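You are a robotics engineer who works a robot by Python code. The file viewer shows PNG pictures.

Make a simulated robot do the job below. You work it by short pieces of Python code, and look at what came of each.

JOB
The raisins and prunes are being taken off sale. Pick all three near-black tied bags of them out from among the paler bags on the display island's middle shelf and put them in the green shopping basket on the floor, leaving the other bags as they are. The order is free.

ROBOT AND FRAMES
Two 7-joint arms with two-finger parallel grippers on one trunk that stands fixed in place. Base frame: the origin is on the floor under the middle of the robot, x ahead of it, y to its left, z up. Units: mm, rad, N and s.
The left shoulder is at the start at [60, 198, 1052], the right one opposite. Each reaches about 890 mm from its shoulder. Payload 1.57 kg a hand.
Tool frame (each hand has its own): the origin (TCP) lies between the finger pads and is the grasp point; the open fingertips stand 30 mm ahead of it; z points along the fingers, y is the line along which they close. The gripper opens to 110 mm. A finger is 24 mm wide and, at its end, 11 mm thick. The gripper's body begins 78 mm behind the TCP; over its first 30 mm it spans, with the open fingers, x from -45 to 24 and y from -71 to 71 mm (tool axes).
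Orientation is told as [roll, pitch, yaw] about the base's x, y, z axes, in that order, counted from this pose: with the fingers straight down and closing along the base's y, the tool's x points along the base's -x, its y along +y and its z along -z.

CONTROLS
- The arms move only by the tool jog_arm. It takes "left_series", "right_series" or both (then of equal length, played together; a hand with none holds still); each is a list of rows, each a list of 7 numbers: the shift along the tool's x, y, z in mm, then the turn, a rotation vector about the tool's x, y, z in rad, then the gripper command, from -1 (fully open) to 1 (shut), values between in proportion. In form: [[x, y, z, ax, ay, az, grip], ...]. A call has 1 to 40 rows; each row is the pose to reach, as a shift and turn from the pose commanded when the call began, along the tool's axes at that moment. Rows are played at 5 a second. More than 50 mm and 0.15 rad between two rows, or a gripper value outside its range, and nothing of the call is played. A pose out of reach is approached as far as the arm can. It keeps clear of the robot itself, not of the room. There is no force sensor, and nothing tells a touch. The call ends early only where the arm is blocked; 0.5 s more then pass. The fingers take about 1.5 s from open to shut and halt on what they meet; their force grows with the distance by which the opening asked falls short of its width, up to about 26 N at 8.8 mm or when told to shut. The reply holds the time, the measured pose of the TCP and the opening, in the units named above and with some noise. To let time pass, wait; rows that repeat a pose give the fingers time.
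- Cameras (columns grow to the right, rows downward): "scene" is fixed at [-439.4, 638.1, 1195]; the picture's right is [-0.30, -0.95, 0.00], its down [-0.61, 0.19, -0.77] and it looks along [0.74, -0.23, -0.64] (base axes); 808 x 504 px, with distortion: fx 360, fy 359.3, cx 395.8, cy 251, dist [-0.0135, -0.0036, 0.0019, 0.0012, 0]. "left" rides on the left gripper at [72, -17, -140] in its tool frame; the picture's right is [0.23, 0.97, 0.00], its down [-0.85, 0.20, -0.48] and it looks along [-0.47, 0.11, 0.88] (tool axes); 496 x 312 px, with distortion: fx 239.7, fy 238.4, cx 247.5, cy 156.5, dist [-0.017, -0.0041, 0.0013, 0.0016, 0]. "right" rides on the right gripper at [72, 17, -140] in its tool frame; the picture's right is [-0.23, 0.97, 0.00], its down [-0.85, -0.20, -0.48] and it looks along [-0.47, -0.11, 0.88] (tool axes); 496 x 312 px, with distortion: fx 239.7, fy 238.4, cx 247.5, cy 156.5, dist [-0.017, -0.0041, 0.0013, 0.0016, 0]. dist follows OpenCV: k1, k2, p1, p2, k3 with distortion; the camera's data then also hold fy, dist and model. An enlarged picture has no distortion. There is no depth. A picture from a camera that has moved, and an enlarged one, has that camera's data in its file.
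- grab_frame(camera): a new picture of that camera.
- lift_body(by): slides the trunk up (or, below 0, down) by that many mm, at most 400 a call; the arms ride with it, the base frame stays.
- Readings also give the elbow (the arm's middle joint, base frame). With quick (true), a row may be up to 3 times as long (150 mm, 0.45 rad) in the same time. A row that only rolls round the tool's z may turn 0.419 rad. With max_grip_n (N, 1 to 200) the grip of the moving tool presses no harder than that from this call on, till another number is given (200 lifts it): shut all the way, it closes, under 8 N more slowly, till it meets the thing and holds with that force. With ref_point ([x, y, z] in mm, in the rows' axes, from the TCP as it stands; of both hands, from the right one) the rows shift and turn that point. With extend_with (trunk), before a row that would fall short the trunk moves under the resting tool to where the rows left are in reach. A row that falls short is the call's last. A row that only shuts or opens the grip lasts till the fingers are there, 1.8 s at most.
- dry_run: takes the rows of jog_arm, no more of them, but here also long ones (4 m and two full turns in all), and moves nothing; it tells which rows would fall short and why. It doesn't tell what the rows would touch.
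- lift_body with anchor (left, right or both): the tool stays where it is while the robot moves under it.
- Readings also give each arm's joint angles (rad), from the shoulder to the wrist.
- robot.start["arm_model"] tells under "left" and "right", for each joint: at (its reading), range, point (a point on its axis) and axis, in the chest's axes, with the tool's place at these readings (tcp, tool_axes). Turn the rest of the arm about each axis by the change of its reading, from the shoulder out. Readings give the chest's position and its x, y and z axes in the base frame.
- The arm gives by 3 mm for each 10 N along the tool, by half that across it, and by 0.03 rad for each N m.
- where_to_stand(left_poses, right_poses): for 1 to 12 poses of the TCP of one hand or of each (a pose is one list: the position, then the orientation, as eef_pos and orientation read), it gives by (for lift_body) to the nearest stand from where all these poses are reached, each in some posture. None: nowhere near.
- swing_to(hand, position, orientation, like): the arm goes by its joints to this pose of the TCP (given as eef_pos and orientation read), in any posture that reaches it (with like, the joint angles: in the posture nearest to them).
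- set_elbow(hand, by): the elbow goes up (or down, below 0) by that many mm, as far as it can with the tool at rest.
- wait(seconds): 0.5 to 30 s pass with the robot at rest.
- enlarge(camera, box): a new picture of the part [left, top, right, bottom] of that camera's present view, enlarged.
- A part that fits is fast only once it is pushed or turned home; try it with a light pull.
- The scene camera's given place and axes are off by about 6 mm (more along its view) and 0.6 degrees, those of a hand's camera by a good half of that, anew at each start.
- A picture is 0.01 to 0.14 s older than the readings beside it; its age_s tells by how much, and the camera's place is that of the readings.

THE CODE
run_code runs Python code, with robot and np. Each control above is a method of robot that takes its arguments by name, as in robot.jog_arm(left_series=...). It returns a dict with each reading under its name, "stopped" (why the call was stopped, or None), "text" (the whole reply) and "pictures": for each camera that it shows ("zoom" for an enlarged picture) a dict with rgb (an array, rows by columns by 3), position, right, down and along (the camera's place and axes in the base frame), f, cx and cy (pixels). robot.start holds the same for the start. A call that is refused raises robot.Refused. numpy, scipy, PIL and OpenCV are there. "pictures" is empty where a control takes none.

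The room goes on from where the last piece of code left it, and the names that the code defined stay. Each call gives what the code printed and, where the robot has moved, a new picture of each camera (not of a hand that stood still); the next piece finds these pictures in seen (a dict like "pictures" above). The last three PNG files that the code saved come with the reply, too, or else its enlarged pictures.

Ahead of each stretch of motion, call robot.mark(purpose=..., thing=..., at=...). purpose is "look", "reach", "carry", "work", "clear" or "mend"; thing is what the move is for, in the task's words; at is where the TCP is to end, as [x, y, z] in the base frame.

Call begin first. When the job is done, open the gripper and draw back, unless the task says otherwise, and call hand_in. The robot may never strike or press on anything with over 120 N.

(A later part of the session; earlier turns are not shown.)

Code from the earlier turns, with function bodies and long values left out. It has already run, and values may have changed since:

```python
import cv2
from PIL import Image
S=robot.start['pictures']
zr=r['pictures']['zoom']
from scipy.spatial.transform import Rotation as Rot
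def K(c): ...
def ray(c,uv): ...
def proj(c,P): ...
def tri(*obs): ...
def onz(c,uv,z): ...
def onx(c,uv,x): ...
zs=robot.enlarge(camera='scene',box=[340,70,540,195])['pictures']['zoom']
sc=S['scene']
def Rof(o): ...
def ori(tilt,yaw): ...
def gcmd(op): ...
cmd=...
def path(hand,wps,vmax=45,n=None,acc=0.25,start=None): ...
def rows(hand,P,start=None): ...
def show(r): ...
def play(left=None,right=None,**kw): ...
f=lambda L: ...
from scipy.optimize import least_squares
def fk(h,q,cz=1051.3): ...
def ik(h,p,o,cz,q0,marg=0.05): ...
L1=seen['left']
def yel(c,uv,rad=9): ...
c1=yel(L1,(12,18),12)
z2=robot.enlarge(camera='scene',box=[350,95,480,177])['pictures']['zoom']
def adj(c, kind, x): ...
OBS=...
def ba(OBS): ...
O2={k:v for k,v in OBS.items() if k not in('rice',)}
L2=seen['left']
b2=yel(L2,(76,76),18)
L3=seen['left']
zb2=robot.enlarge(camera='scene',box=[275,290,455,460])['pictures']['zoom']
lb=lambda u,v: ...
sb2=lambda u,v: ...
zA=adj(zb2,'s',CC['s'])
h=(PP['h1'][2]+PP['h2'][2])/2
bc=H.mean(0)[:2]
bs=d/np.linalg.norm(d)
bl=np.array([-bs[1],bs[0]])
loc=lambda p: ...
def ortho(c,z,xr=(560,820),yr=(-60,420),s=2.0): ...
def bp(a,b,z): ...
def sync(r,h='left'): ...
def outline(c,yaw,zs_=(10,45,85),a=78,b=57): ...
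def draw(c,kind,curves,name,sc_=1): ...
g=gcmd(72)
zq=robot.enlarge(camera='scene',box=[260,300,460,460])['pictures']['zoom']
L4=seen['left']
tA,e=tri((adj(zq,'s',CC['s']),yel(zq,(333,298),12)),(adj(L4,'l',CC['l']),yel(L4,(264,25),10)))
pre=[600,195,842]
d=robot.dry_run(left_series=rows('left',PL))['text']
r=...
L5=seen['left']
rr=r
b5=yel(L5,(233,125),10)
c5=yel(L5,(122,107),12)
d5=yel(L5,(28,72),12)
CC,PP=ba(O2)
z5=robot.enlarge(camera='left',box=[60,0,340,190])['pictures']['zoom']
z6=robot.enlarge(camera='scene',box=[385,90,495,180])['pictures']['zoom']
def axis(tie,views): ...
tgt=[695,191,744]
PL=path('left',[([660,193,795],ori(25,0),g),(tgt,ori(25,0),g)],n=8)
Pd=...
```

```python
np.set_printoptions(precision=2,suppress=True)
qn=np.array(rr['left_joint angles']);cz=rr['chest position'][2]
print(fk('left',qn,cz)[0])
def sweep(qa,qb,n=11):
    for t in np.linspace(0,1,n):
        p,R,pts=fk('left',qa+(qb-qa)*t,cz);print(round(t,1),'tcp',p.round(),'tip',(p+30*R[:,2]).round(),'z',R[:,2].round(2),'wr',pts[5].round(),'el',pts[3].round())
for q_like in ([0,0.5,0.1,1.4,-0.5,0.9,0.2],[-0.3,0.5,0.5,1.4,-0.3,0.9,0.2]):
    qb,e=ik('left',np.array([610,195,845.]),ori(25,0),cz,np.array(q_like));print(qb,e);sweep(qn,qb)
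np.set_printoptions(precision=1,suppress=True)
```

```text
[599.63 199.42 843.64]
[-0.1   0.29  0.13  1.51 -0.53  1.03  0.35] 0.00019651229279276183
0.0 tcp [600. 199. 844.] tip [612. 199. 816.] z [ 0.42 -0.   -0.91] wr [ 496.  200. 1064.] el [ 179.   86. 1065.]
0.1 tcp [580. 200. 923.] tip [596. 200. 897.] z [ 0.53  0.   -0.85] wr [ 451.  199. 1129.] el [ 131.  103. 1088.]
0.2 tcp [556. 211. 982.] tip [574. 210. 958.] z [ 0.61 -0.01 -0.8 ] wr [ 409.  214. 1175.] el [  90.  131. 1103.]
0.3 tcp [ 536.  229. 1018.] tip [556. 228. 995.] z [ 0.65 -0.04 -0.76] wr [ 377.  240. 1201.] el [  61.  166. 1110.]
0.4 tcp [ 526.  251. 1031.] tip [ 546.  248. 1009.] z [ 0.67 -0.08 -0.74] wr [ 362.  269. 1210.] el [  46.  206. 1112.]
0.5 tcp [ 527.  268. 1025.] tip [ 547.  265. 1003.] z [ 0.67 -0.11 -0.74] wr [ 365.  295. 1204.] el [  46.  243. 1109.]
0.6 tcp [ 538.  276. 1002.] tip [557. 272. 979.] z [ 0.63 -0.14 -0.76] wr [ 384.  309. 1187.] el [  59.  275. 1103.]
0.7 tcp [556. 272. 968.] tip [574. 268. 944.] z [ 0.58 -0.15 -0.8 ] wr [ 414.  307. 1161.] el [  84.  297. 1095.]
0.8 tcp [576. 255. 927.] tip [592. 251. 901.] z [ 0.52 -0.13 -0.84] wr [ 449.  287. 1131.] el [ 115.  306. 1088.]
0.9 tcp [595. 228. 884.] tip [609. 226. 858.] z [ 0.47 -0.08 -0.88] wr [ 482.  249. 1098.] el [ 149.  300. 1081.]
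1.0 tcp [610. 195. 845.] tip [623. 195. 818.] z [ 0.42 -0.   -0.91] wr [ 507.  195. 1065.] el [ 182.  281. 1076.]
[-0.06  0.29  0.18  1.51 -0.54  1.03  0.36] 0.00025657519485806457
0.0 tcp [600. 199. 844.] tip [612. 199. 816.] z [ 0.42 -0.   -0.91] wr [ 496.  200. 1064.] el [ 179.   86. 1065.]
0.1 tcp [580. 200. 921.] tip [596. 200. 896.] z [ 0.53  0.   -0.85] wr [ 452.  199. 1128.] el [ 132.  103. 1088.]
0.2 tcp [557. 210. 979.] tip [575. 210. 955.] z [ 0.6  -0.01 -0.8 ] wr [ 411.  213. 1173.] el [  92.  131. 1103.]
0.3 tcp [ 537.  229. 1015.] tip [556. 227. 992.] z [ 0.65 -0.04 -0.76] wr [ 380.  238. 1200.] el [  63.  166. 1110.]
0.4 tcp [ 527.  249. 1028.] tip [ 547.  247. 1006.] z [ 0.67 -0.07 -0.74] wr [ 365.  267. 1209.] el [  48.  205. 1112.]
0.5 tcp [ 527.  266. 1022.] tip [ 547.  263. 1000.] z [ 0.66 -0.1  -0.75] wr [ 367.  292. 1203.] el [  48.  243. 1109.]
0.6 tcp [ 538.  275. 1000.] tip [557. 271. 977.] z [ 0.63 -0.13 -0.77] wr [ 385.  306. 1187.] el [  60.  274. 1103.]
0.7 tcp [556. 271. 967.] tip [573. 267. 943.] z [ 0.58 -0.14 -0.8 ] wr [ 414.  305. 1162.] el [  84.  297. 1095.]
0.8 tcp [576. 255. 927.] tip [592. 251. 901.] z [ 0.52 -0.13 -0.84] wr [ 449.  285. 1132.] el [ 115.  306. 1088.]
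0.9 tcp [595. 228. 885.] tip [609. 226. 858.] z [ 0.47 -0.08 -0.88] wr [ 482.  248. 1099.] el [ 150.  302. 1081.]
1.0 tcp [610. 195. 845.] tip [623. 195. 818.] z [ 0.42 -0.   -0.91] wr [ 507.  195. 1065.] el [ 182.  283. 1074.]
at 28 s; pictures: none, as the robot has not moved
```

```python
np.set_printoptions(precision=2,suppress=True)
end=np.array([645,192,812.]);p0=fk('left',qn,cz)[0]
def ikq1(p,o,q1,q0):
    Rt=Rof(o)
    def res(x):
        P,R,_=fk('left',np.r_[q1,x],cz);return np.r_[P-p,200*Rot.from_matrix(Rt.T@R).as_rotvec()]
    s=least_squares(res,q0[1:]);return np.r_[q1,s.x],s.cost
cands={}
for q1 in (-0.9,-0.6,-0.3,0,0.2,0.4,0.6):
    qb,e=ikq1(end,ori(25,0),q1,np.array([0,0.4,0.1+q1,1.4,-0.5,0.9,0.3]))
    T=np.array([fk('left',qn+(qb-qn)*t,cz)[0] for t in np.linspace(0,1,21)])
    u=(end-p0)/np.linalg.norm(end-p0);s_=np.clip((T-p0)@u,0,np.linalg.norm(end-p0))
    dev=np.linalg.norm(T-p0-s_[:,None]*u,axis=1).max()
    cands[q1]=qb;print(qb,round(e,3),'dev',round(dev),'minz',T[:,2].min().round(),'elbow',fk('left',qb,cz)[2][3].round())
print('same branch')
for q1 in (1.6,1.8,2.0,2.15):
    for p in ([695,191,742],[684,61,764]):
        qb,e=ikq1(np.array(p,float),ori(25,0),q1,qn);print(qb,round(e,3),fk('left',qb,cz)[2][3].round())
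np.set_printoptions(precision=1,suppress=True)
```

```text
[-0.9   0.65 -1.11  1.42  0.31  0.93 -0.18] 0.0 dev 267 minz 797.0 elbow [ 210.  151. 1069.]
[-0.6   0.47 -0.59  1.42 -0.14  0.91  0.1 ] 0.0 dev 253 minz 812.0 elbow [ 209.  216. 1074.]
[-0.3   0.42 -0.17  1.43 -0.39  0.94  0.26] 0.0 dev 233 minz 812.0 elbow [ 213.  252. 1067.]
[ 0.    0.42  0.24  1.43 -0.6   0.99  0.38] 0.0 dev 207 minz 812.0 elbow [ 218.  282. 1055.]
[ 0.2   0.46  0.52  1.43 -0.75  1.05  0.46] 0.0 dev 188 minz 812.0 elbow [ 224.  303. 1044.]
[ 0.4   0.53  0.83  1.43 -0.93  1.13  0.54] 0.0 dev 167 minz 812.0 elbow [ 234.  328. 1025.]
[ 0.6   0.73  1.24  1.43 -1.23  1.32  0.65] 0.0 dev 145 minz 812.0 elbow [256. 362. 979.]
same branch
[ 1.6  -0.65  1.57  2.08  0.54  0.33 -0.34] 10584.06 [ 102.  110. 1096.]
[ 1.6  -1.22  1.57  1.89  1.1   0.62 -0.38] 5979.79 [ 105.  -35. 1000.]
[ 1.8  -1.07  1.57  1.91  1.09  0.57 -0.62] 5458.267 [ 157.   10. 1028.]
[ 1.8  -1.26  1.57  1.67  1.11  0.81 -0.36] 2072.885 [162. -30. 984.]
[ 2.   -1.17  1.57  1.7   1.15  0.77 -0.63] 1849.438 [211.  13. 999.]
[ 2.   -1.28  1.57  1.41  1.09  1.02 -0.31] 281.563 [216.  -9. 970.]
[ 2.15 -1.2   1.57  1.52  1.15  0.93 -0.6 ] 455.032 [247.  31. 983.]
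[ 2.15 -1.15  1.78  1.22  0.83  1.05 -0.17] 0.0 [245.  35. 989.]
at 28 s; pictures: none, as the robot has not moved
```

```python
robot.mark(purpose='reach',thing='second near-black tied bag',at=[645,192,812])
try:
    r=robot.swing_to(hand='left',position=[645,192,812],orientation=[float(v) for v in ori(25,0)],like=[float(v) for v in cands[0.2]])
    show(r);sync(r)
except robot.Refused as e: print('refused',e)
```

```text
stopped: None
clock: 31.5
left_eef_pos: [645.2, 192.2, 812.6]
left_orientation: [-0.001, -0.433, 0.004]
left_opening: 71.7
left_joint angles: [0.173, 0.447, 0.48, 1.422, -0.724, 1.044, 0.445]
left_elbow: [223.6, 301.6, 1046.7]
right_eef_pos: [381.6, -291.2, 666.0]
right_orientation: [-0.001, 0.003, 0.001]
right_opening: 109.8
right_joint angles: [-0.101, 0.003, -0.255, 2.222, -0.443, 0.911, 0.12]
right_elbow: [97.7, -309.4, 1088.7]
trunk travel left (down, up): [-250.0, 340.0]
chest position: [2.0, -0.4, 800.9]
chest axes: [[1.0, 0.0, -0.0015], [0.0, 1.0, 0.0003], [0.0015, -0.0003, 1.0]]
at 31 s; pictures: scene, left
```

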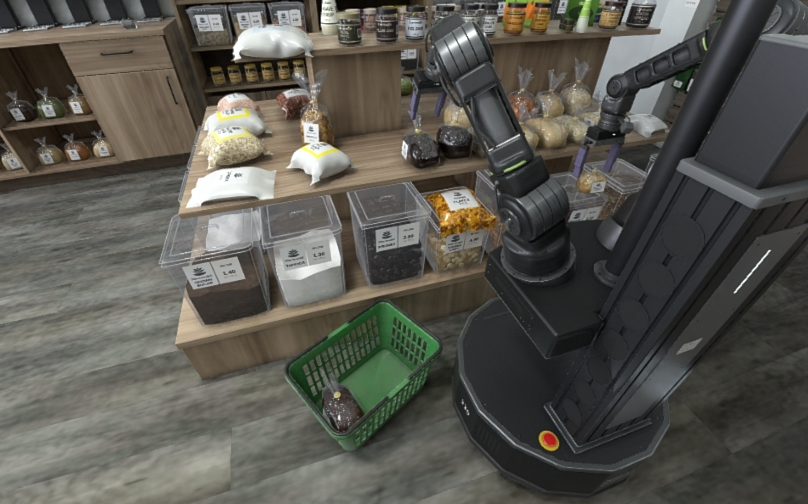

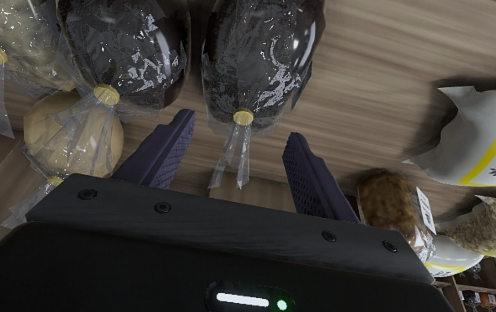

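```python
L6=seen['left']
O2['B']=O2['B'][:5]+[('l',L6,yel(L6,(243,118),12))];O2['C']=O2['C'][:4]+[('l',L6,yel(L6,(106,94),14))]
CC,PP=ba(O2);print(PP['B'],PP['C'])
def sim(P,q,cz,every=1):
    np.set_printoptions(precision=2,suppress=True)
    for i,x in enumerate(P):
        q,e=ik('left',x[:3],x[3:6],cz,q)
        if i%every==0: print(x[:3].round(),q,round(e,1),fk('left',q,cz)[2][3].round())
    np.set_printoptions(precision=1,suppress=True);return q
tgt=[695.5,191,742]
PL=path('left',[(tgt,ori(25,0),g)],n=6)
st=dict(p=np.array([670,205,795.]),o=np.array(ori(25,0)),g=1)
PC=path('left',[([590,300,795],ori(25,8),1),([470,455,750],ori(24,18),1),([335,545,610],ori(22,24),1),(bp(-2,28,400),ori(21,25),1)],vmax=44,start=st)
sim(np.vstack([PL,PC]),np.array(r['left_joint angles']),cz,2)
Pd=np.vstack([PL,[[*st['p'],*st['o'],1]],PC,[[*bp(-2,28,125),*ori(21,25),1]]])
print(len(Pd),robot.dry_run(left_series=rows('left',Pd))['text'])
```

```text
cost 8.798362155793313 [ 0.3  0.2 -0.2 -0.7  0.6  1.1  0.5  0.  -0.   0.5  0.1 -0.4 -0.4  0.4
  0.5 -0.4 -0.6  0.5] 1.3544478191248461
[700.4 190.8 718.7] [688.5  61.2 740.7]
[647. 192. 811.] [ 0.17  0.46  0.48  1.42 -0.73  1.04  0.45] 0.0 [ 226.  300. 1044.]
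[670. 192. 777.] [ 0.16  0.55  0.45  1.37 -0.77  0.99  0.45] 0.0 [ 250.  297. 1027.]
[694. 191. 744.] [ 0.16  0.65  0.43  1.3  -0.8   0.95  0.45] 0.0 [ 273.  293. 1007.]
[667. 208. 795.] [ 0.19  0.52  0.46  1.35 -0.74  1.03  0.41] 0.0 [ 242.  302. 1032.]
[628. 255. 795.] [ 0.29  0.36  0.45  1.53 -0.68  0.96  0.41] 0.0 [ 198.  317. 1054.]
[573. 322. 794.] [ 0.43  0.16  0.4   1.72 -0.57  0.87  0.33] 0.0 [ 141.  321. 1075.]
[524. 391. 778.] [ 0.55  0.03  0.31  1.84 -0.45  0.79  0.18] 0.0 [ 104.  317. 1086.]
[471. 454. 751.] [ 0.65 -0.04  0.2   1.94 -0.33  0.69 -0.01] 0.0 [  82.  312. 1090.]
[415. 503. 707.] [ 0.73 -0.07  0.06  2.04 -0.22  0.58 -0.22] 0.0 [  73.  313. 1090.]
[363. 538. 648.] [ 0.82 -0.02 -0.05  2.12 -0.07  0.43 -0.48] 0.0 [  80.  327. 1084.]
[315. 545. 577.] [ 0.99  0.09 -0.04  2.21  0.25  0.24 -0.9 ] 0.0 [  94.  354. 1069.]
[275. 544. 501.] [ 1.56  0.3   0.42  2.25  0.44  0.04 -1.26] 0.0 [  76.  411. 1028.]
[245. 542. 424.] [ 1.75  0.58  0.52  2.2   0.3  -0.14 -1.31] 0.0 [ 44. 464. 962.]
[237. 541. 400.] [ 1.77  0.66  0.52  2.17  0.26 -0.18 -1.33] 0.0 [ 35. 476. 939.]
29 every row is in reach
at 31 s; pictures: scene
```

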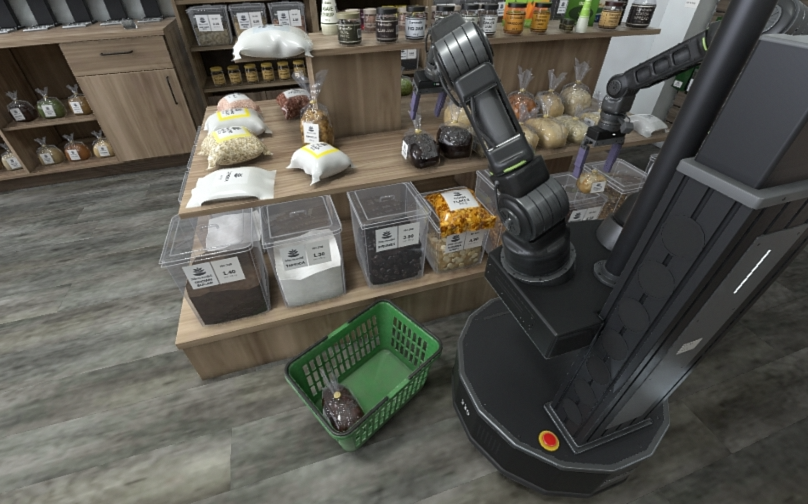

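```python
robot.mark(purpose='reach',thing='second near-black tied bag',at=tgt)
r=play(left=PL)
L7=seen['left'] if False else robot.grab_frame(camera='left')['pictures']['left']
Rt=Rof(r['left_orientation']);p=np.array(r['left_eef_pos'])
print('tie in tool',Rt.T@(PP['B']-p),proj(adj(L7,'l',CC['l']),PP['B']),yel(L7,(243,135),16))
z=robot.enlarge(camera='scene',box=[370,85,490,180])
```

```text
stopped: None
clock: 32.9
left_eef_pos: [694.3, 190.3, 742.4]
left_orientation: [0.005, -0.441, -0.006]
left_opening: 71.9
left_joint angles: [0.147, 0.649, 0.414, 1.309, -0.801, 0.946, 0.449]
left_elbow: [273.0, 291.6, 1008.6]
right_eef_pos: [381.5, -291.1, 666.1]
right_orientation: [-0.001, 0.003, 0.001]
right_opening: 109.8
right_joint angles: [-0.101, 0.003, -0.255, 2.222, -0.443, 0.911, 0.12]
right_elbow: [97.7, -309.4, 1088.7]
left joints allow a turn about the tool's z of: [3.491, -3.491]
trunk travel left (down, up): [-250.0, 340.0]
chest position: [2.0, -0.3, 801.0]
chest axes: [[1.0, 0.0, -0.0015], [0.0, 1.0, 0.0002], [0.0015, -0.0002, 1.0]]
tie in tool [ 4.6  0.4 24. ] [[249.3 132.2]] (247.205047318612, 134.5930599369085)
at 33 s; pictures: scene, left, 073_zoom.png
```

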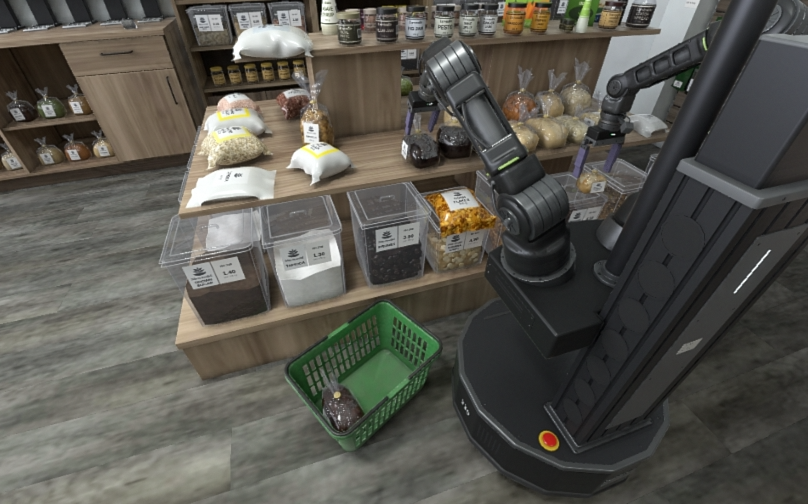

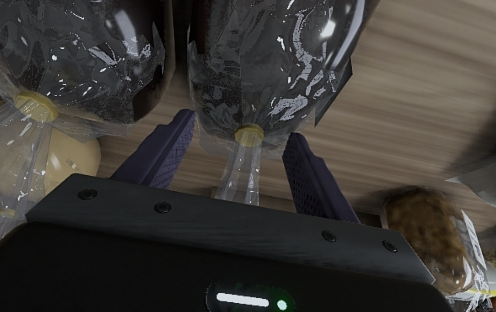

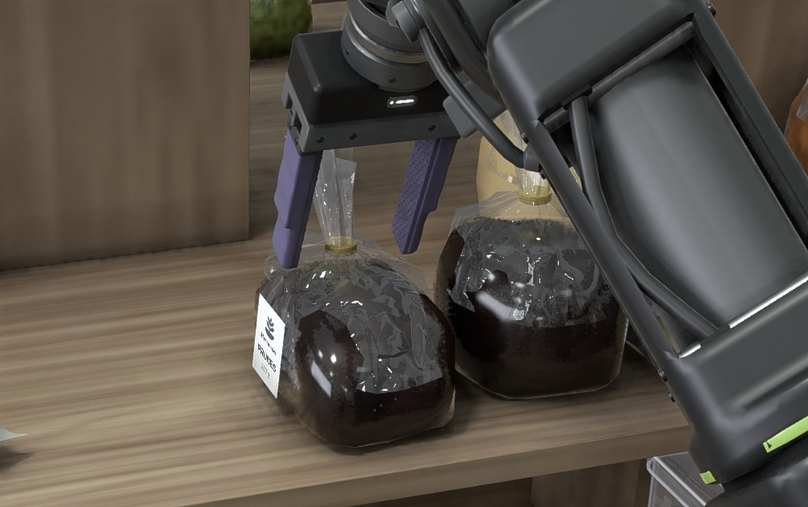

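```python
o=ori(25,0)
PL=np.array([[696,193.5,742,*o,gcmd(50)],[696,193.5,742,*o,1]])
r=play(left=PL)
zB=r['left_eef_pos'][2]
if 12<r['left_opening']<35:
    PL=path('left',[([693,197,772],o,1),([668,212,797],o,1)],n=6)
    robot.mark(purpose='carry',thing='second near-black tied bag',at=[668,212,797])
    r=play(left=PL)
z=robot.enlarge(camera='scene',box=[360,75,490,180])
```

```text
stopped: None
clock: 34.2
left_eef_pos: [696.6, 193.5, 747.8]
left_orientation: [-0.018, -0.446, 0.006]
left_opening: 25.3
left_joint angles: [0.162, 0.644, 0.424, 1.297, -0.778, 0.944, 0.431]
left_elbow: [272.4, 293.0, 1005.6]
right_eef_pos: [381.6, -291.2, 665.8]
right_orientation: [-0.001, 0.003, 0.001]
right_opening: 109.8
right_joint angles: [-0.101, 0.007, -0.255, 2.22, -0.442, 0.911, 0.12]
right_elbow: [96.2, -308.5, 1087.9]
left joints allow a turn about the tool's z of: [3.491, -3.491]
trunk travel left (down, up): [-250.0, 340.0]
chest position: [0.2, -0.7, 801.5]
chest axes: [[1.0, 0.0, -0.0007], [0.0, 1.0, 0.0003], [0.0007, -0.0003, 1.0]]
stopped: None
clock: 35.7
left_eef_pos: [667.1, 210.9, 796.7]
left_orientation: [-0.003, -0.439, -0.001]
left_opening: 25.4
left_joint angles: [0.185, 0.506, 0.445, 1.354, -0.717, 1.018, 0.382]
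left_elbow: [239.4, 300.0, 1035.0]
right_eef_pos: [381.8, -291.1, 666.1]
right_orientation: [-0.001, 0.003, 0.001]
right_opening: 109.8
right_joint angles: [-0.101, 0.003, -0.255, 2.22, -0.443, 0.913, 0.12]
right_elbow: [101.4, -310.9, 1088.7]
left joints allow a turn about the tool's z of: [3.491, -2.793]
trunk travel left (down, up): [-250.0, 340.0]
chest position: [0.4, -0.4, 801.3]
chest axes: [[1.0, -0.0001, -0.0018], [0.0001, 1.0, 0.0001], [0.0018, -0.0001, 1.0]]
at 36 s; pictures: scene, left, 077_zoom.png
```

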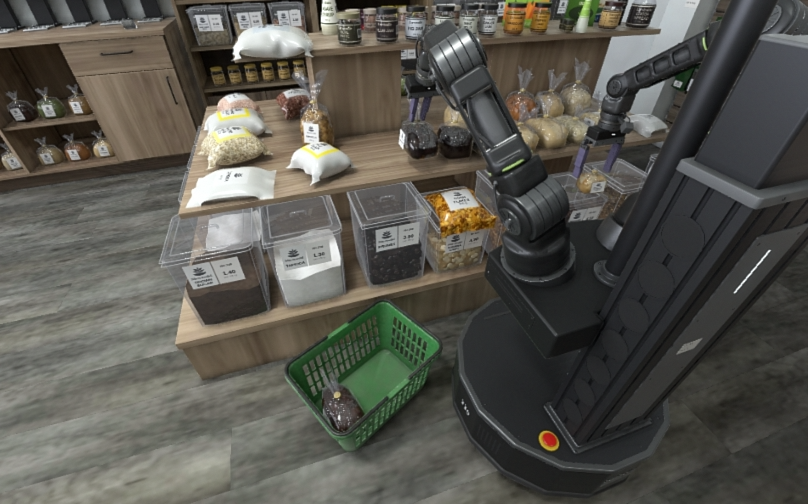

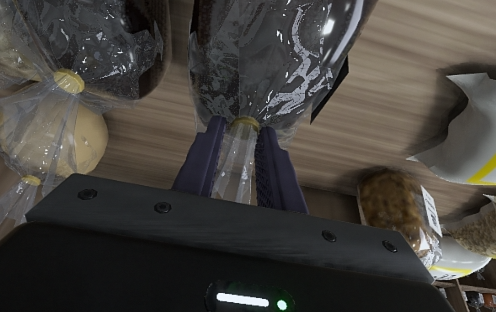

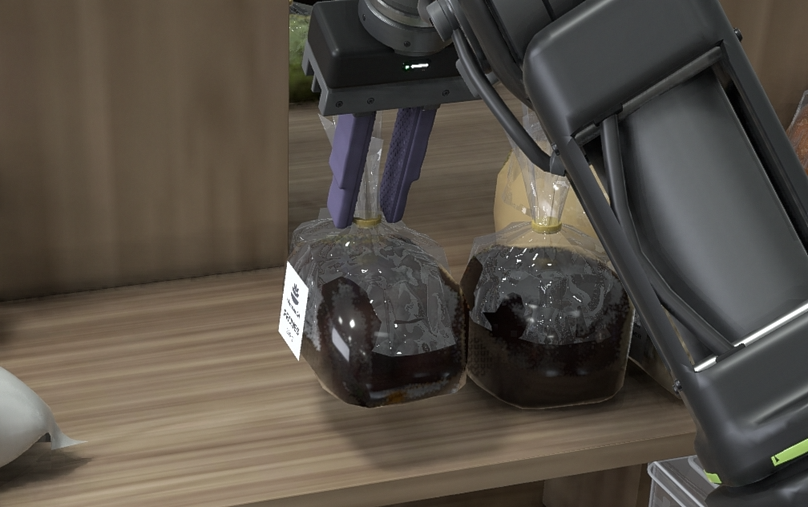

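```python
L8=seen['left']
def orthob(c,z,s=2.0,ar=(-230,230),br=(-160,160)):
    A_=np.arange(ar[1],ar[0],-1/s);B_=np.arange(br[1],br[0],-1/s)
    Bm,Am=np.meshgrid(B_,A_,indexing='ij')
    XY=bc+Am.ravel()[:,None]*bl+Bm.ravel()[:,None]*bs
    uv=proj(c,np.c_[XY,np.full(len(XY),z)]).reshape(*Am.shape,2).astype(np.float32)
    im=cv2.remap(c['rgb'],uv[...,0],uv[...,1],cv2.INTER_CUBIC);im=(255*(im/255.)**0.6).astype(np.uint8)
    for b in range(-150,151,50):
        v=int((br[1]-b)*s);cv2.line(im,(0,v),(im.shape[1],v),(0,255,255),1);cv2.putText(im,str(b),(2,v-2),0,0.4,(255,255,0))
    for a in range(-200,201,50):
        u=int((ar[1]-a)*s);cv2.line(im,(u,0),(u,im.shape[0]),(0,255,255),1);cv2.putText(im,str(a),(u+2,12),0,0.4,(255,255,0))
    return im
zq=robot.enlarge(camera='scene',box=[260,290,460,460])['pictures']['zoom']
Image.fromarray(np.vstack([orthob(adj(zq,'s',CC['s']),48),orthob(adj(L4,'l',CC['l']),48)])).save('ob.png')
```

```text
at 36 s; pictures: ob.png
```

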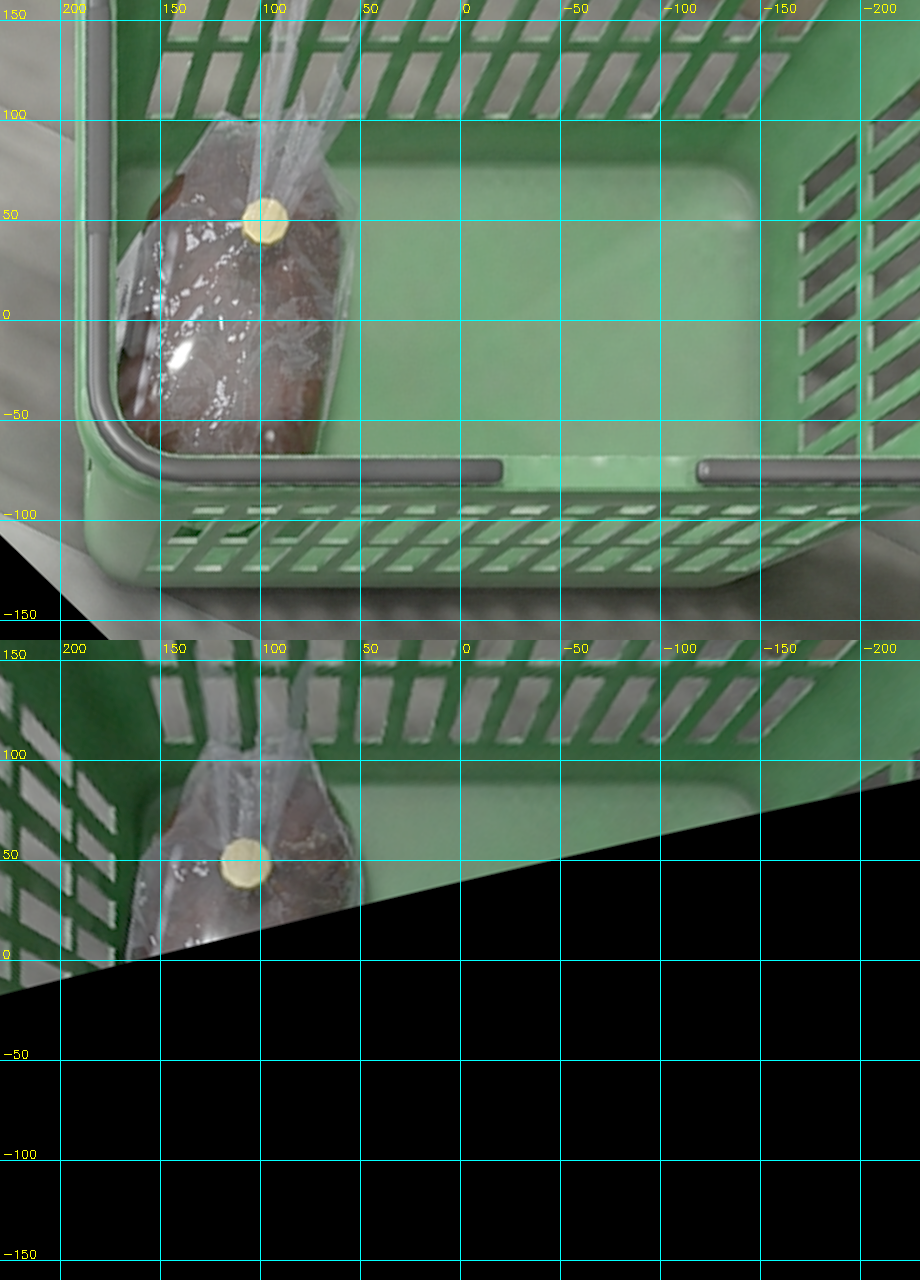

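```python
sync(r);cmd['left']['o']=np.array(ori(25,0))
tg=bp(-3,22,132.5)
PC=path('left',[([590,300,797],ori(25,8),1),([470,445,750],ori(24,18),1),([335,530,610],ori(22,24),1),(bp(-10,24,390),ori(21,26),1),(bp(-9,22,220),ori(21,26),1),(tg,ori(21,26),1)],vmax=42)
print(len(PC),PC[-8:,:3])
d=robot.dry_run(left_series=rows('left',PC))['text'];print(d)
if d.startswith('every'):
    robot.mark(purpose='carry',thing='second near-black tied bag into the green basket',at=[float(v) for v in tg])
    r=play(left=PC);print(tg)
    zq=robot.enlarge(camera='scene',box=[260,290,460,460])['pictures']['zoom']
```

```text
28 [[236.4 532.2 358.6]
 [235.9 532.3 317.3]
 [235.5 532.3 276.1]
 [235.  532.3 234.8]
 [234.1 533.  193.6]
 [233.  535.6 156.2]
 [232.2 537.4 135.9]
 [232.1 537.7 132.5]]
every row is in reach
stopped: None
clock: 41.6
left_eef_pos: [233.3, 541.5, 134.4]
left_orientation: [-0.003, -0.363, 0.447]
left_opening: 25.1
left_joint angles: [1.777, 1.585, 0.543, 1.356, 0.353, -0.208, -1.868]
left_elbow: [19.2, 471.9, 669.1]
right_eef_pos: [382.7, -290.9, 666.3]
right_orientation: [-0.002, 0.003, 0.001]
right_opening: 109.8
right_joint angles: [-0.099, 0.007, -0.255, 2.22, -0.443, 0.908, 0.12]
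right_elbow: [100.4, -308.3, 1089.6]
left joints allow a turn about the tool's z of: [4.014, -6.109]
trunk travel left (down, up): [-250.0, 340.0]
chest position: [0.3, 0.5, 802.4]
chest axes: [[1.0, -0.0001, -0.0005], [0.0001, 1.0, -0.0007], [0.0005, 0.0007, 1.0]]
[232.1 537.7 132.5]
at 42 s; pictures: scene, left, 082_zoom.png
```

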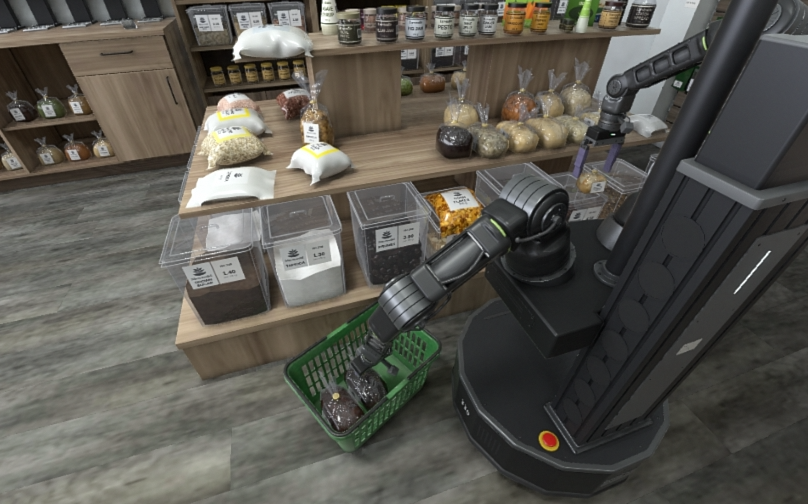

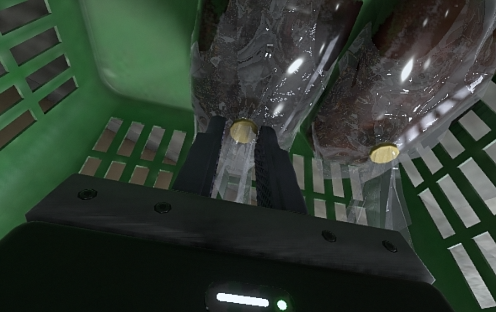

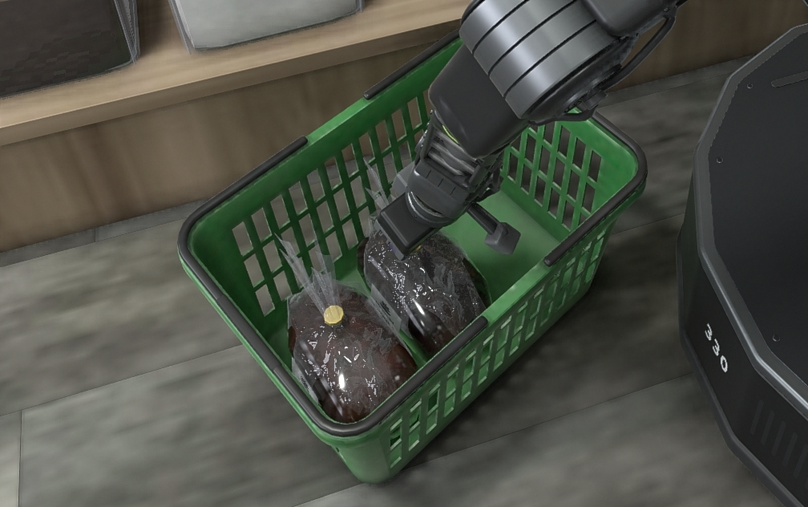

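```python
def shift(a,b,box):
    x0,y0,x1,y1=box
    A_=cv2.cvtColor(a,cv2.COLOR_RGB2GRAY).astype(np.float32);B_=cv2.cvtColor(b,cv2.COLOR_RGB2GRAY).astype(np.float32)
    m=cv2.matchTemplate(B_[y0-25:y1+25,x0-25:x1+25],A_[y0:y1,x0:x1],cv2.TM_CCOEFF_NORMED)
    _,v,_,l=cv2.minMaxLoc(m);return l[0]-25,l[1]-25,round(v,2)
def basket_now():
    zn=robot.enlarge(camera='scene',box=[275,290,455,460])['pictures']['zoom']
    out=[]
    for box in [(165,215,215,265),(590,135,640,195),(310,405,370,445)]:
        dx,dy,v=shift(zb2['rgb'],zn['rgb'],box);cu=np.array([(box[0]+box[2])/2,(box[1]+box[3])/2])
        out.append((loc(onz(zA,cu+[dx,dy],h))-loc(onz(zA,cu,h)),v))
    return out
print(basket_now())
c=cmd['left'];g=gcmd(72)
p1=c['p']+[0,0,-2.5]
st=dict(p=p1,o=c['o'].copy(),g=g)
up=bp(0,32,330)
PL=np.vstack([[[*p1,*c['o'],0.6]],[[*p1,*c['o'],g]],path('left',[(np.r_[p1[:2],230],ori(21,26),g),(up,ori(21,25),g)],n=7,start=st)])
robot.mark(purpose='clear',thing='second near-black tied bag',at=[float(v) for v in up])
r=play(left=PL)
print(basket_now())
```

```text
[(array([3.4, 0.1]), 0.98), (array([2.5, 0.7]), 0.96), (array([3. , 0.5]), 0.76)]
Traceback (most recent call last):
  File "code34", line 21, in <module>
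    r=play(left=PL)
  File "code5", line 32, in play
    r=robot.jog_arm(**a,**kw)
Refused: row 6 steps farther than a row can; nothing moved
at 42 s; pictures: scene, 084_zoom.png
```

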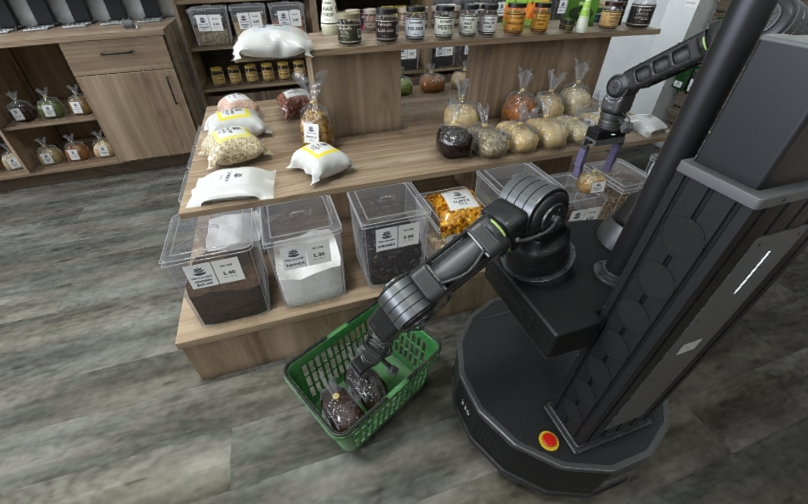

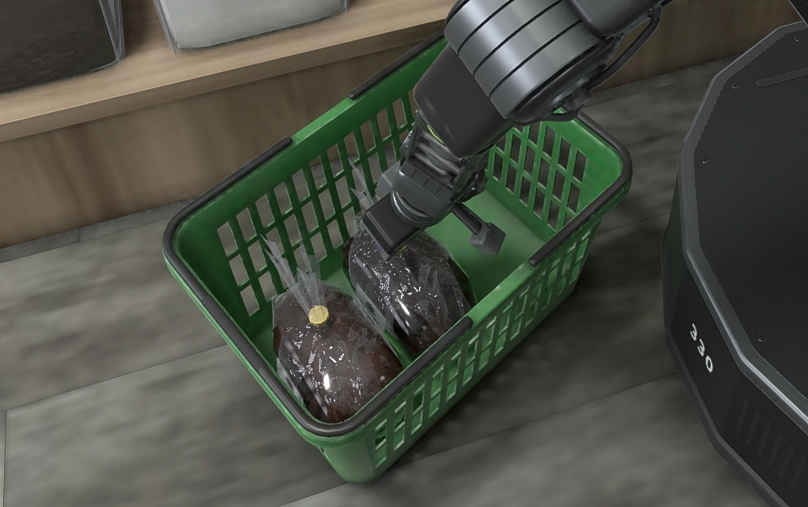

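```python
PL=np.vstack([[[*p1,*c['o'],0.6]],[[*p1,*c['o'],g]],path('left',[(np.r_[p1[:2],230],ori(21,26),g),(up,ori(21,25),g)],n=8,start=st)])
robot.mark(purpose='clear',thing='second near-black tied bag',at=[float(v) for v in up])
r=play(left=PL)
print(basket_now())
```

```text
stopped: None
clock: 45.3
left_eef_pos: [242.7, 548.4, 329.0]
left_orientation: [-0.002, -0.372, 0.434]
left_opening: 71.8
left_joint angles: [1.868, 0.97, 0.627, 1.993, 0.56, -0.281, -1.822]
left_elbow: [0.3, 499.1, 849.1]
right_eef_pos: [382.6, -290.9, 666.3]
right_orientation: [-0.002, 0.003, 0.001]
right_opening: 109.8
right_joint angles: [-0.101, 0.005, -0.255, 2.22, -0.442, 0.913, 0.12]
right_elbow: [98.1, -305.6, 1088.6]
left joints allow a turn about the tool's z of: [4.189, -5.585]
trunk travel left (down, up): [-250.0, 340.0]
chest position: [0.3, 0.3, 801.4]
chest axes: [[1.0, 0.0, -0.0005], [0.0, 1.0, -0.0008], [0.0005, 0.0008, 1.0]]
[(array([3.4, 0.1]), 0.98), (array([2.5, 0.7]), 0.98), (array([3. , 0.5]), 0.76)]
at 45 s; pictures: scene, left, 088_zoom.png
```

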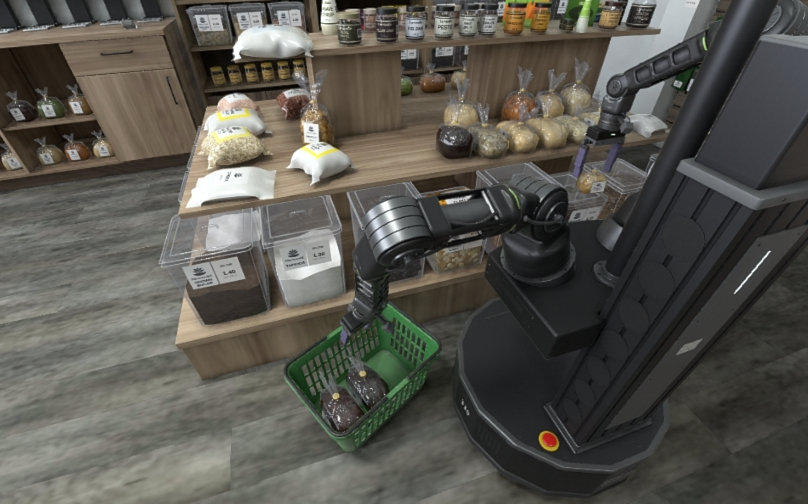

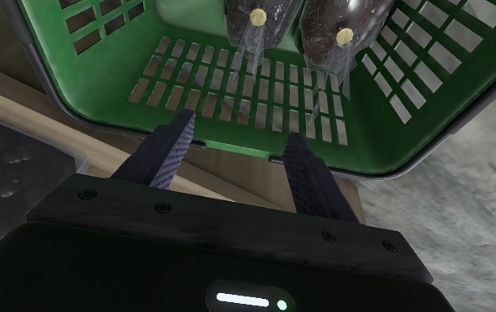

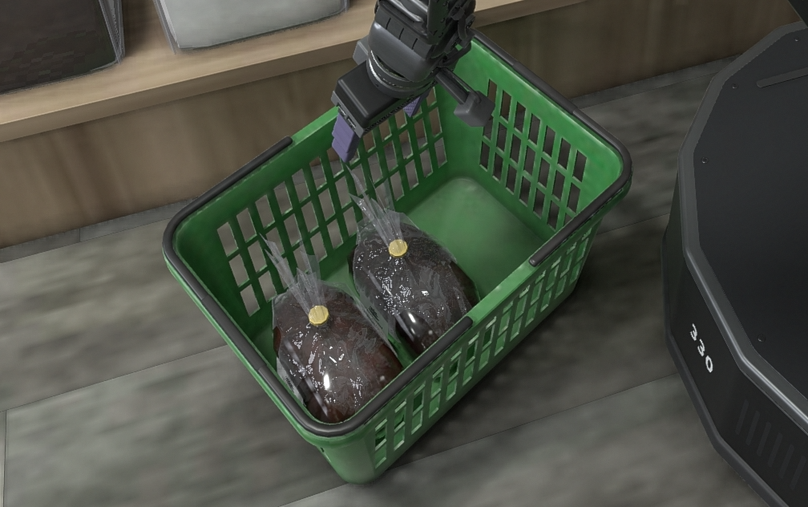

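```python
L9=seen['left'];sync(r)
qn=np.array(r['left_joint angles']);cz=r['chest position'][2]
np.set_printoptions(precision=2,suppress=True)
preC=np.array([630,64,840.])
for q1 in (-0.3,0.0):
    qb,e=ikq1(preC,ori(25,-3),q1,np.array([0,0.5,0.4+q1,1.3,-0.7,1.1,0.6]));print(qb,e)
    sweep(qn,qb,13)
np.set_printoptions(precision=1,suppress=True)
zq=robot.enlarge(camera='scene',box=[260,290,460,460])['pictures']['zoom']
Image.fromarray(np.vstack([orthob(adj(zq,'s',CC['s']),48),orthob(adj(L9,'l',CC['l']),48)])).save('ob.png')
```

```text
[-0.3   0.51  0.18  1.34 -0.62  1.09  0.55] 1.1003271031799516e-26
0.0 tcp [244. 550. 331.] tip [254. 554. 303.] z [ 0.33  0.15 -0.93] wr [164. 512. 557.] el [  1. 500. 852.]
0.1 tcp [326. 538. 353.] tip [339. 541. 326.] z [ 0.44  0.09 -0.89] wr [219. 517. 570.] el [ 50. 503. 861.]
0.2 tcp [401. 512. 380.] tip [416. 511. 354.] z [ 0.51 -0.01 -0.86] wr [277. 514. 589.] el [ 96. 499. 873.]
0.2 tcp [467. 474. 412.] tip [483. 470. 387.] z [ 0.54 -0.12 -0.83] wr [335. 502. 614.] el [139. 487. 887.]
0.3 tcp [521. 427. 446.] tip [537. 421. 422.] z [ 0.53 -0.22 -0.82] wr [392. 481. 645.] el [177. 468. 904.]
0.4 tcp [565. 377. 484.] tip [579. 368. 459.] z [ 0.49 -0.3  -0.82] wr [445. 450. 682.] el [209. 443. 923.]
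0.5 tcp [597. 326. 523.] tip [610. 315. 498.] z [ 0.43 -0.35 -0.83] wr [492. 410. 726.] el [235. 414. 943.]
0.6 tcp [620. 275. 565.] tip [631. 265. 540.] z [ 0.37 -0.35 -0.86] wr [530. 361. 774.] el [252. 382. 963.]
0.7 tcp [636. 227. 611.] tip [645. 218. 584.] z [ 0.32 -0.33 -0.89] wr [557. 307. 827.] el [262. 349. 984.]
0.8 tcp [645. 182. 661.] tip [654. 174. 633.] z [ 0.3  -0.27 -0.92] wr [571. 247. 883.] el [ 264.  315. 1005.]
0.8 tcp [647. 140. 715.] tip [656. 134. 688.] z [ 0.31 -0.19 -0.93] wr [571. 186. 942.] el [ 259.  283. 1024.]
0.9 tcp [642. 101. 775.] tip [653.  97. 747.] z [ 0.35 -0.1  -0.93] wr [ 557.  126. 1001.] el [ 248.  254. 1043.]
1.0 tcp [630.  64. 840.] tip [643.  63. 813.] z [ 0.42 -0.02 -0.91] wr [ 527.   69. 1060.] el [ 231.  229. 1059.]
[ 0.    0.57  0.64  1.34 -0.88  1.2   0.67] 1.5507605635404786e-26
0.0 tcp [244. 550. 331.] tip [254. 554. 303.] z [ 0.33  0.15 -0.93] wr [164. 512. 557.] el [  1. 500. 852.]
0.1 tcp [336. 539. 361.] tip [350. 542. 334.] z [ 0.47  0.08 -0.88] wr [222. 519. 574.] el [ 44. 503. 860.]
0.2 tcp [417. 510. 396.] tip [434. 509. 371.] z [ 0.56 -0.03 -0.83] wr [281. 516. 597.] el [ 85. 501. 871.]
0.2 tcp [486. 466. 434.] tip [504. 461. 410.] z [ 0.6  -0.15 -0.79] wr [341. 504. 625.] el [124. 492. 883.]
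0.3 tcp [540. 414. 473.] tip [557. 406. 450.] z [ 0.58 -0.28 -0.76] wr [398. 481. 658.] el [160. 477. 897.]
0.4 tcp [579. 358. 512.] tip [595. 347. 489.] z [ 0.53 -0.37 -0.76] wr [450. 449. 697.] el [191. 458. 913.]
0.5 tcp [605. 304. 551.] tip [619. 291. 528.] z [ 0.45 -0.43 -0.78] wr [495. 408. 741.] el [218. 434. 930.]
0.6 tcp [622. 253. 590.] tip [634. 240. 566.] z [ 0.37 -0.44 -0.82] wr [531. 360. 789.] el [238. 407. 948.]
0.7 tcp [633. 207. 631.] tip [642. 195. 605.] z [ 0.31 -0.4  -0.86] wr [557. 305. 840.] el [253. 378. 966.]
0.8 tcp [639. 166. 675.] tip [647. 156. 648.] z [ 0.28 -0.33 -0.9 ] wr [570. 246. 894.] el [262. 348. 985.]
0.8 tcp [641. 129. 724.] tip [650. 123. 696.] z [ 0.29 -0.23 -0.93] wr [569. 186. 949.] el [ 264.  318. 1003.]
0.9 tcp [638.  96. 779.] tip [649.  92. 751.] z [ 0.34 -0.12 -0.93] wr [ 555.  126. 1005.] el [ 261.  289. 1021.]
1.0 tcp [630.  64. 840.] tip [643.  63. 813.] z [ 0.42 -0.02 -0.91] wr [ 527.   69. 1060.] el [ 252.  262. 1038.]
at 45 s; pictures: ob.png
```

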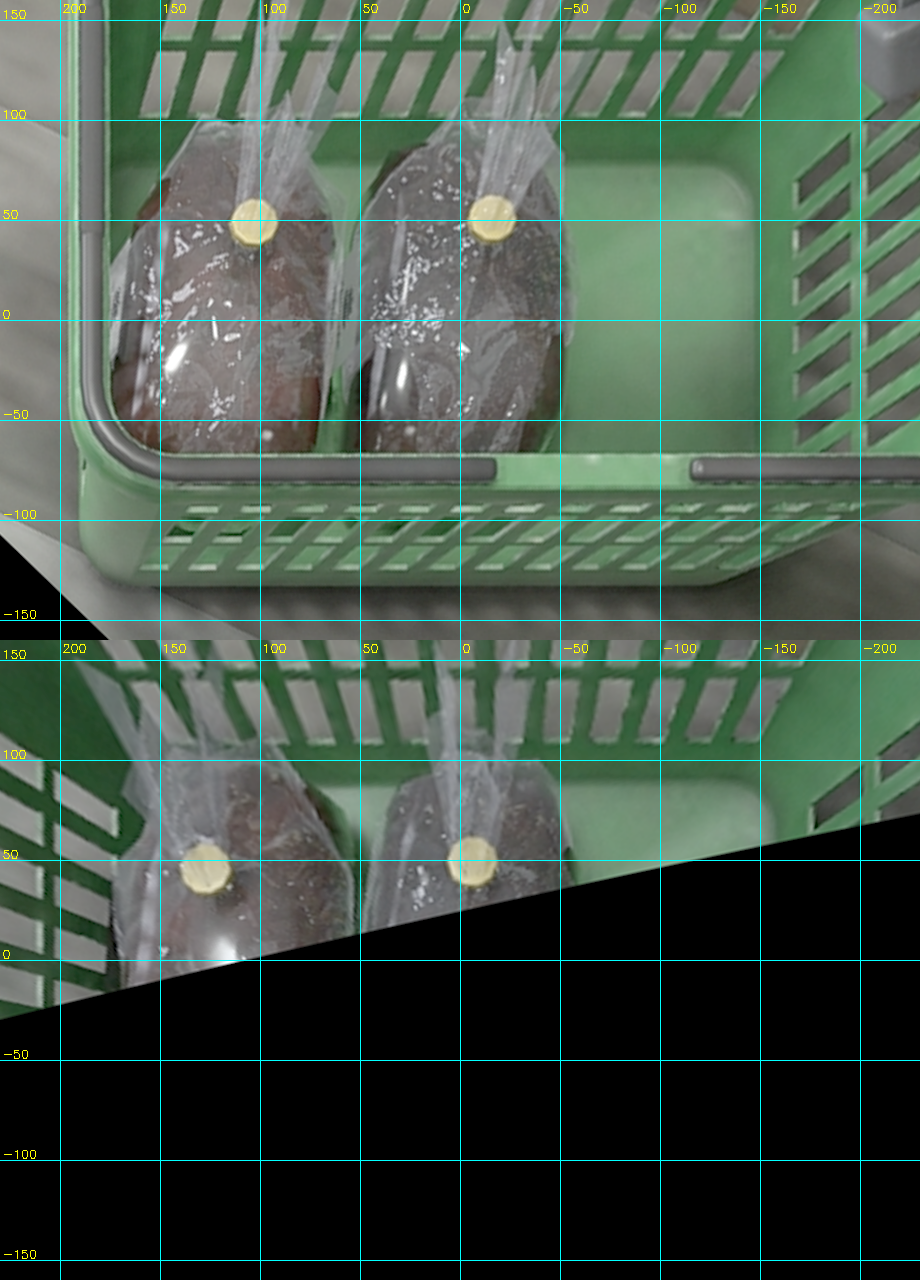

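```python
preC=[615,66,842]
opts={'w1':[([350,570,530],ori(24,22),g),([470,490,720],ori(25,16),g),([565,300,815],ori(25,6),g),(preC,ori(25,-3),g)],
      'w2':[([360,600,530],ori(22,22),g),([490,520,720],ori(22,16),g),([585,310,815],ori(24,6),g),(preC,ori(25,-3),g)],
      'w3':[([370,630,530],ori(18,22),g),([510,550,730],ori(18,16),g),([600,320,815],ori(22,6),g),(preC,ori(25,-3),g)]}
PATH={}
for k,w in opts.items():
    P=path('left',w,vmax=46);PATH[k]=P
    test=np.vstack([P,[[682,62,770,*ori(25,-3),g],[700,200,745,*ori(25,0),g],[715,326,745,*ori(25,3),g]]])
    print(k,len(P),robot.dry_run(left_series=rows('left',test))['text'])
    sim(P,qn,cz,3)
```

```text
w1 24 every row is in reach
[244. 549. 333.] [ 1.87  0.96  0.62  2.    0.57 -0.28 -1.82] 0.0 [  2. 499. 854.]
[294. 567. 429.] [ 1.65  0.62  0.53  2.07  0.81 -0.11 -1.78] 0.0 [ 62. 471. 951.]
[360. 569. 547.] [ 1.93  0.5   1.08  2.06  2.   -0.36 -2.88] 0.0 [ 33. 442. 993.]
[426. 532. 658.] [ 2.03  0.4   1.48  1.99  2.24 -0.62 -2.95] 0.0 [  38.  414. 1025.]
[494. 458. 748.] [ 1.86  0.3   1.6   1.87  2.36 -0.83 -2.9 ] 0.0 [  69.  391. 1046.]
[549. 347. 802.] [ 1.37  0.29  1.44  1.77  2.32 -1.   -2.73] 0.0 [ 114.  379. 1049.]
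[587. 220. 829.] [ 0.81  0.45  1.25  1.64  2.15 -1.19 -2.5 ] 0.0 [ 185.  368. 1031.]
[612.  92. 842.] [ 0.35  0.65  1.12  1.45  2.01 -1.34 -2.36] 0.0 [ 259.  315. 1010.]
w2 25 every row is in reach
[244. 550. 332.] [ 1.86  0.96  0.62  1.99  0.57 -0.27 -1.82] 0.0 [  3. 500. 854.]
[294. 586. 422.] [ 1.49  0.61  0.35  1.99  0.83 -0.02 -1.74] 0.0 [ 88. 470. 950.]
[364. 600. 536.] [ 0.8   0.37 -0.26  1.92  0.52  0.3  -1.15] 0.0 [ 153.  395. 1023.]
[435. 569. 646.] [ 0.39  0.22 -0.46  1.82  0.11  0.53 -0.62] 0.0 [ 145.  349. 1060.]
[505. 501. 737.] [ 0.14  0.16 -0.43  1.7  -0.14  0.75 -0.28] 0.0 [ 138.  326. 1074.]
[561. 392. 793.] [-0.07  0.16 -0.33  1.64 -0.29  0.87 -0.01] 0.0 [ 143.  307. 1081.]
[594. 265. 823.] [-0.26  0.22 -0.23  1.6  -0.4   0.94  0.22] 0.0 [ 160.  282. 1084.]
[612. 133. 840.] [-0.44  0.36 -0.16  1.49 -0.45  1.    0.4 ] 0.0 [ 191.  241. 1080.]
[615.  66. 842.] [-0.52  0.45 -0.13  1.41 -0.46  1.03  0.48] 0.0 [ 207.  213. 1075.]
w3 26 every row is in reach
[244. 551. 332.] [ 1.86  0.96  0.62  1.99  0.57 -0.27 -1.82] 0.0 [  4. 500. 854.]
[295. 602. 414.] [ 1.28  0.63  0.11  1.9   0.79  0.09 -1.62] 0.0 [124. 465. 948.]
[366. 630. 524.] [ 0.71  0.48 -0.4   1.75  0.48  0.43 -1.07] 0.0 [ 181.  403. 1002.]
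[440. 607. 635.] [ 0.39  0.37 -0.55  1.62  0.21  0.67 -0.7 ] 0.0 [ 182.  360. 1038.]
[512. 548. 732.] [ 0.14  0.32 -0.57  1.46  0.03  0.9  -0.43] 0.0 [ 182.  331. 1055.]
[570. 439. 786.] [-0.11  0.29 -0.53  1.46 -0.12  0.96 -0.2 ] 0.0 [ 179.  302. 1069.]
[601. 311. 816.] [-0.34  0.28 -0.46  1.5  -0.24  0.97  0.05] 0.0 [ 176.  275. 1080.]
[612. 178. 836.] [-0.54  0.35 -0.4   1.49 -0.32  0.99  0.27] 0.0 [ 184.  239. 1084.]
[615.  70. 842.] [-0.68  0.47 -0.35  1.41 -0.34  1.01  0.4 ] 0.0 [ 199.  198. 1079.]
at 45 s; pictures: scene
```

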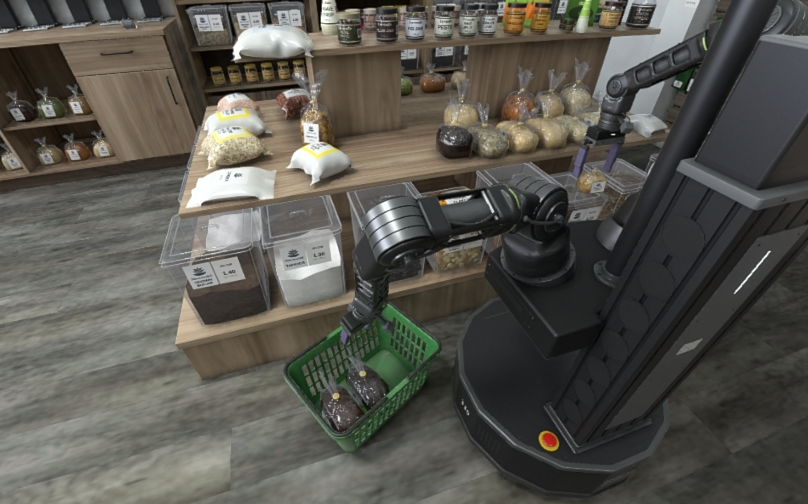

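```python
sA=adj(sc,'s',CC['s']);lA=adj(S['left'],'l',CC['l'])
print(tri((sA,(525/2,495/2)),(lA,(707/2,262/2))),tri((sA,(320/2,526/2)),(lA,(907/2,314/2))),tri((sA,(712/2,450/2)),(lA,(459/2,208/2))))
w=[([345,605,520],ori(21,22),g),([480,530,725],ori(21,16),g),([580,315,820],ori(24,6),g),(preC,ori(25,-3),g)]
P=path('left',w,vmax=46)
for x in P: print(x[:3].round(),(x[:3]+30*Rof(x[3:6])[:,2]).round())
test=np.vstack([P,[[682,62,770,*ori(25,-3),g],[700,200,745,*ori(25,0),g],[715,326,745,*ori(25,3),g]]])
print(robot.dry_run(left_series=rows('left',test))['text']);_=sim(P,qn,cz,3)
```

```text
(array([463.1, 762.6, 526.4]), [0.4, 0.4]) (array([ 467.7, 1036.1,  536.1]), [1.6, 1.6]) (array([462.9, 469.4, 542.7]), [9.0, 9.0])
[244. 550. 332.] [254. 555. 304.]
[253. 560. 351.] [263. 565. 323.]
[271. 576. 385.] [281. 581. 357.]
[291. 590. 423.] [301. 594. 395.]
[312. 600. 462.] [322. 604. 434.]
[334. 604. 502.] [344. 609. 474.]
[357. 604. 541.] [367. 608. 513.]
[380. 598. 579.] [391. 602. 551.]
[404. 587. 617.] [414. 591. 589.]
[427. 573. 653.] [437. 577. 625.]
[451. 556. 688.] [461. 559. 660.]
[475. 535. 719.] [486. 538. 691.]
[499. 507. 746.] [510. 510. 718.]
[520. 473. 767.] [531. 475. 740.]
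[539. 435. 785.] [550. 438. 757.]
[555. 396. 800.] [567. 398. 772.]
[569. 354. 812.] [581. 356. 785.]
[581. 311. 821.] [593. 312. 793.]
[590. 267. 827.] [603. 268. 800.]
[599. 223. 833.] [611. 224. 805.]
[606. 178. 837.] [619. 179. 810.]
[611. 133. 840.] [624. 133. 813.]
[614.  92. 842.] [627.  92. 815.]
[615.  70. 842.] [628.  69. 815.]
[615.  66. 842.] [628.  65. 815.]
every row is in reach
[244. 550. 332.] [ 1.86  0.96  0.62  1.99  0.57 -0.27 -1.82] 0.0 [  3. 500. 854.]
[291. 590. 423.] [ 1.79  0.71  0.69  1.98  1.56 -0.21 -2.62] 0.0 [ 36. 481. 928.]
[357. 604. 541.] [ 1.99  0.72  1.23  1.91  1.91 -0.62 -2.95] 0.0 [  6. 471. 942.]
[427. 573. 653.] [ 1.92  0.64  1.48  1.81  2.05 -0.89 -2.95] 0.0 [ 31. 460. 968.]
[499. 507. 746.] [ 1.67  0.55  1.53  1.67  2.15 -1.09 -2.9 ] 0.0 [ 80. 444. 992.]
[555. 396. 800.] [ 1.35  0.49  1.49  1.64  2.16 -1.17 -2.75] 0.0 [ 127.  420. 1009.]
[590. 267. 827.] [ 0.95  0.52  1.37  1.6   2.09 -1.25 -2.55] 0.0 [ 182.  392. 1013.]
[611. 133. 840.] [ 0.5   0.65  1.23  1.49  1.98 -1.35 -2.38] 0.0 [ 249.  341. 1003.]
[615.  66. 842.] [ 0.27  0.7   1.11  1.41  1.97 -1.36 -2.33] 0.0 [ 272.  300. 1005.]
at 45 s; pictures: scene
```

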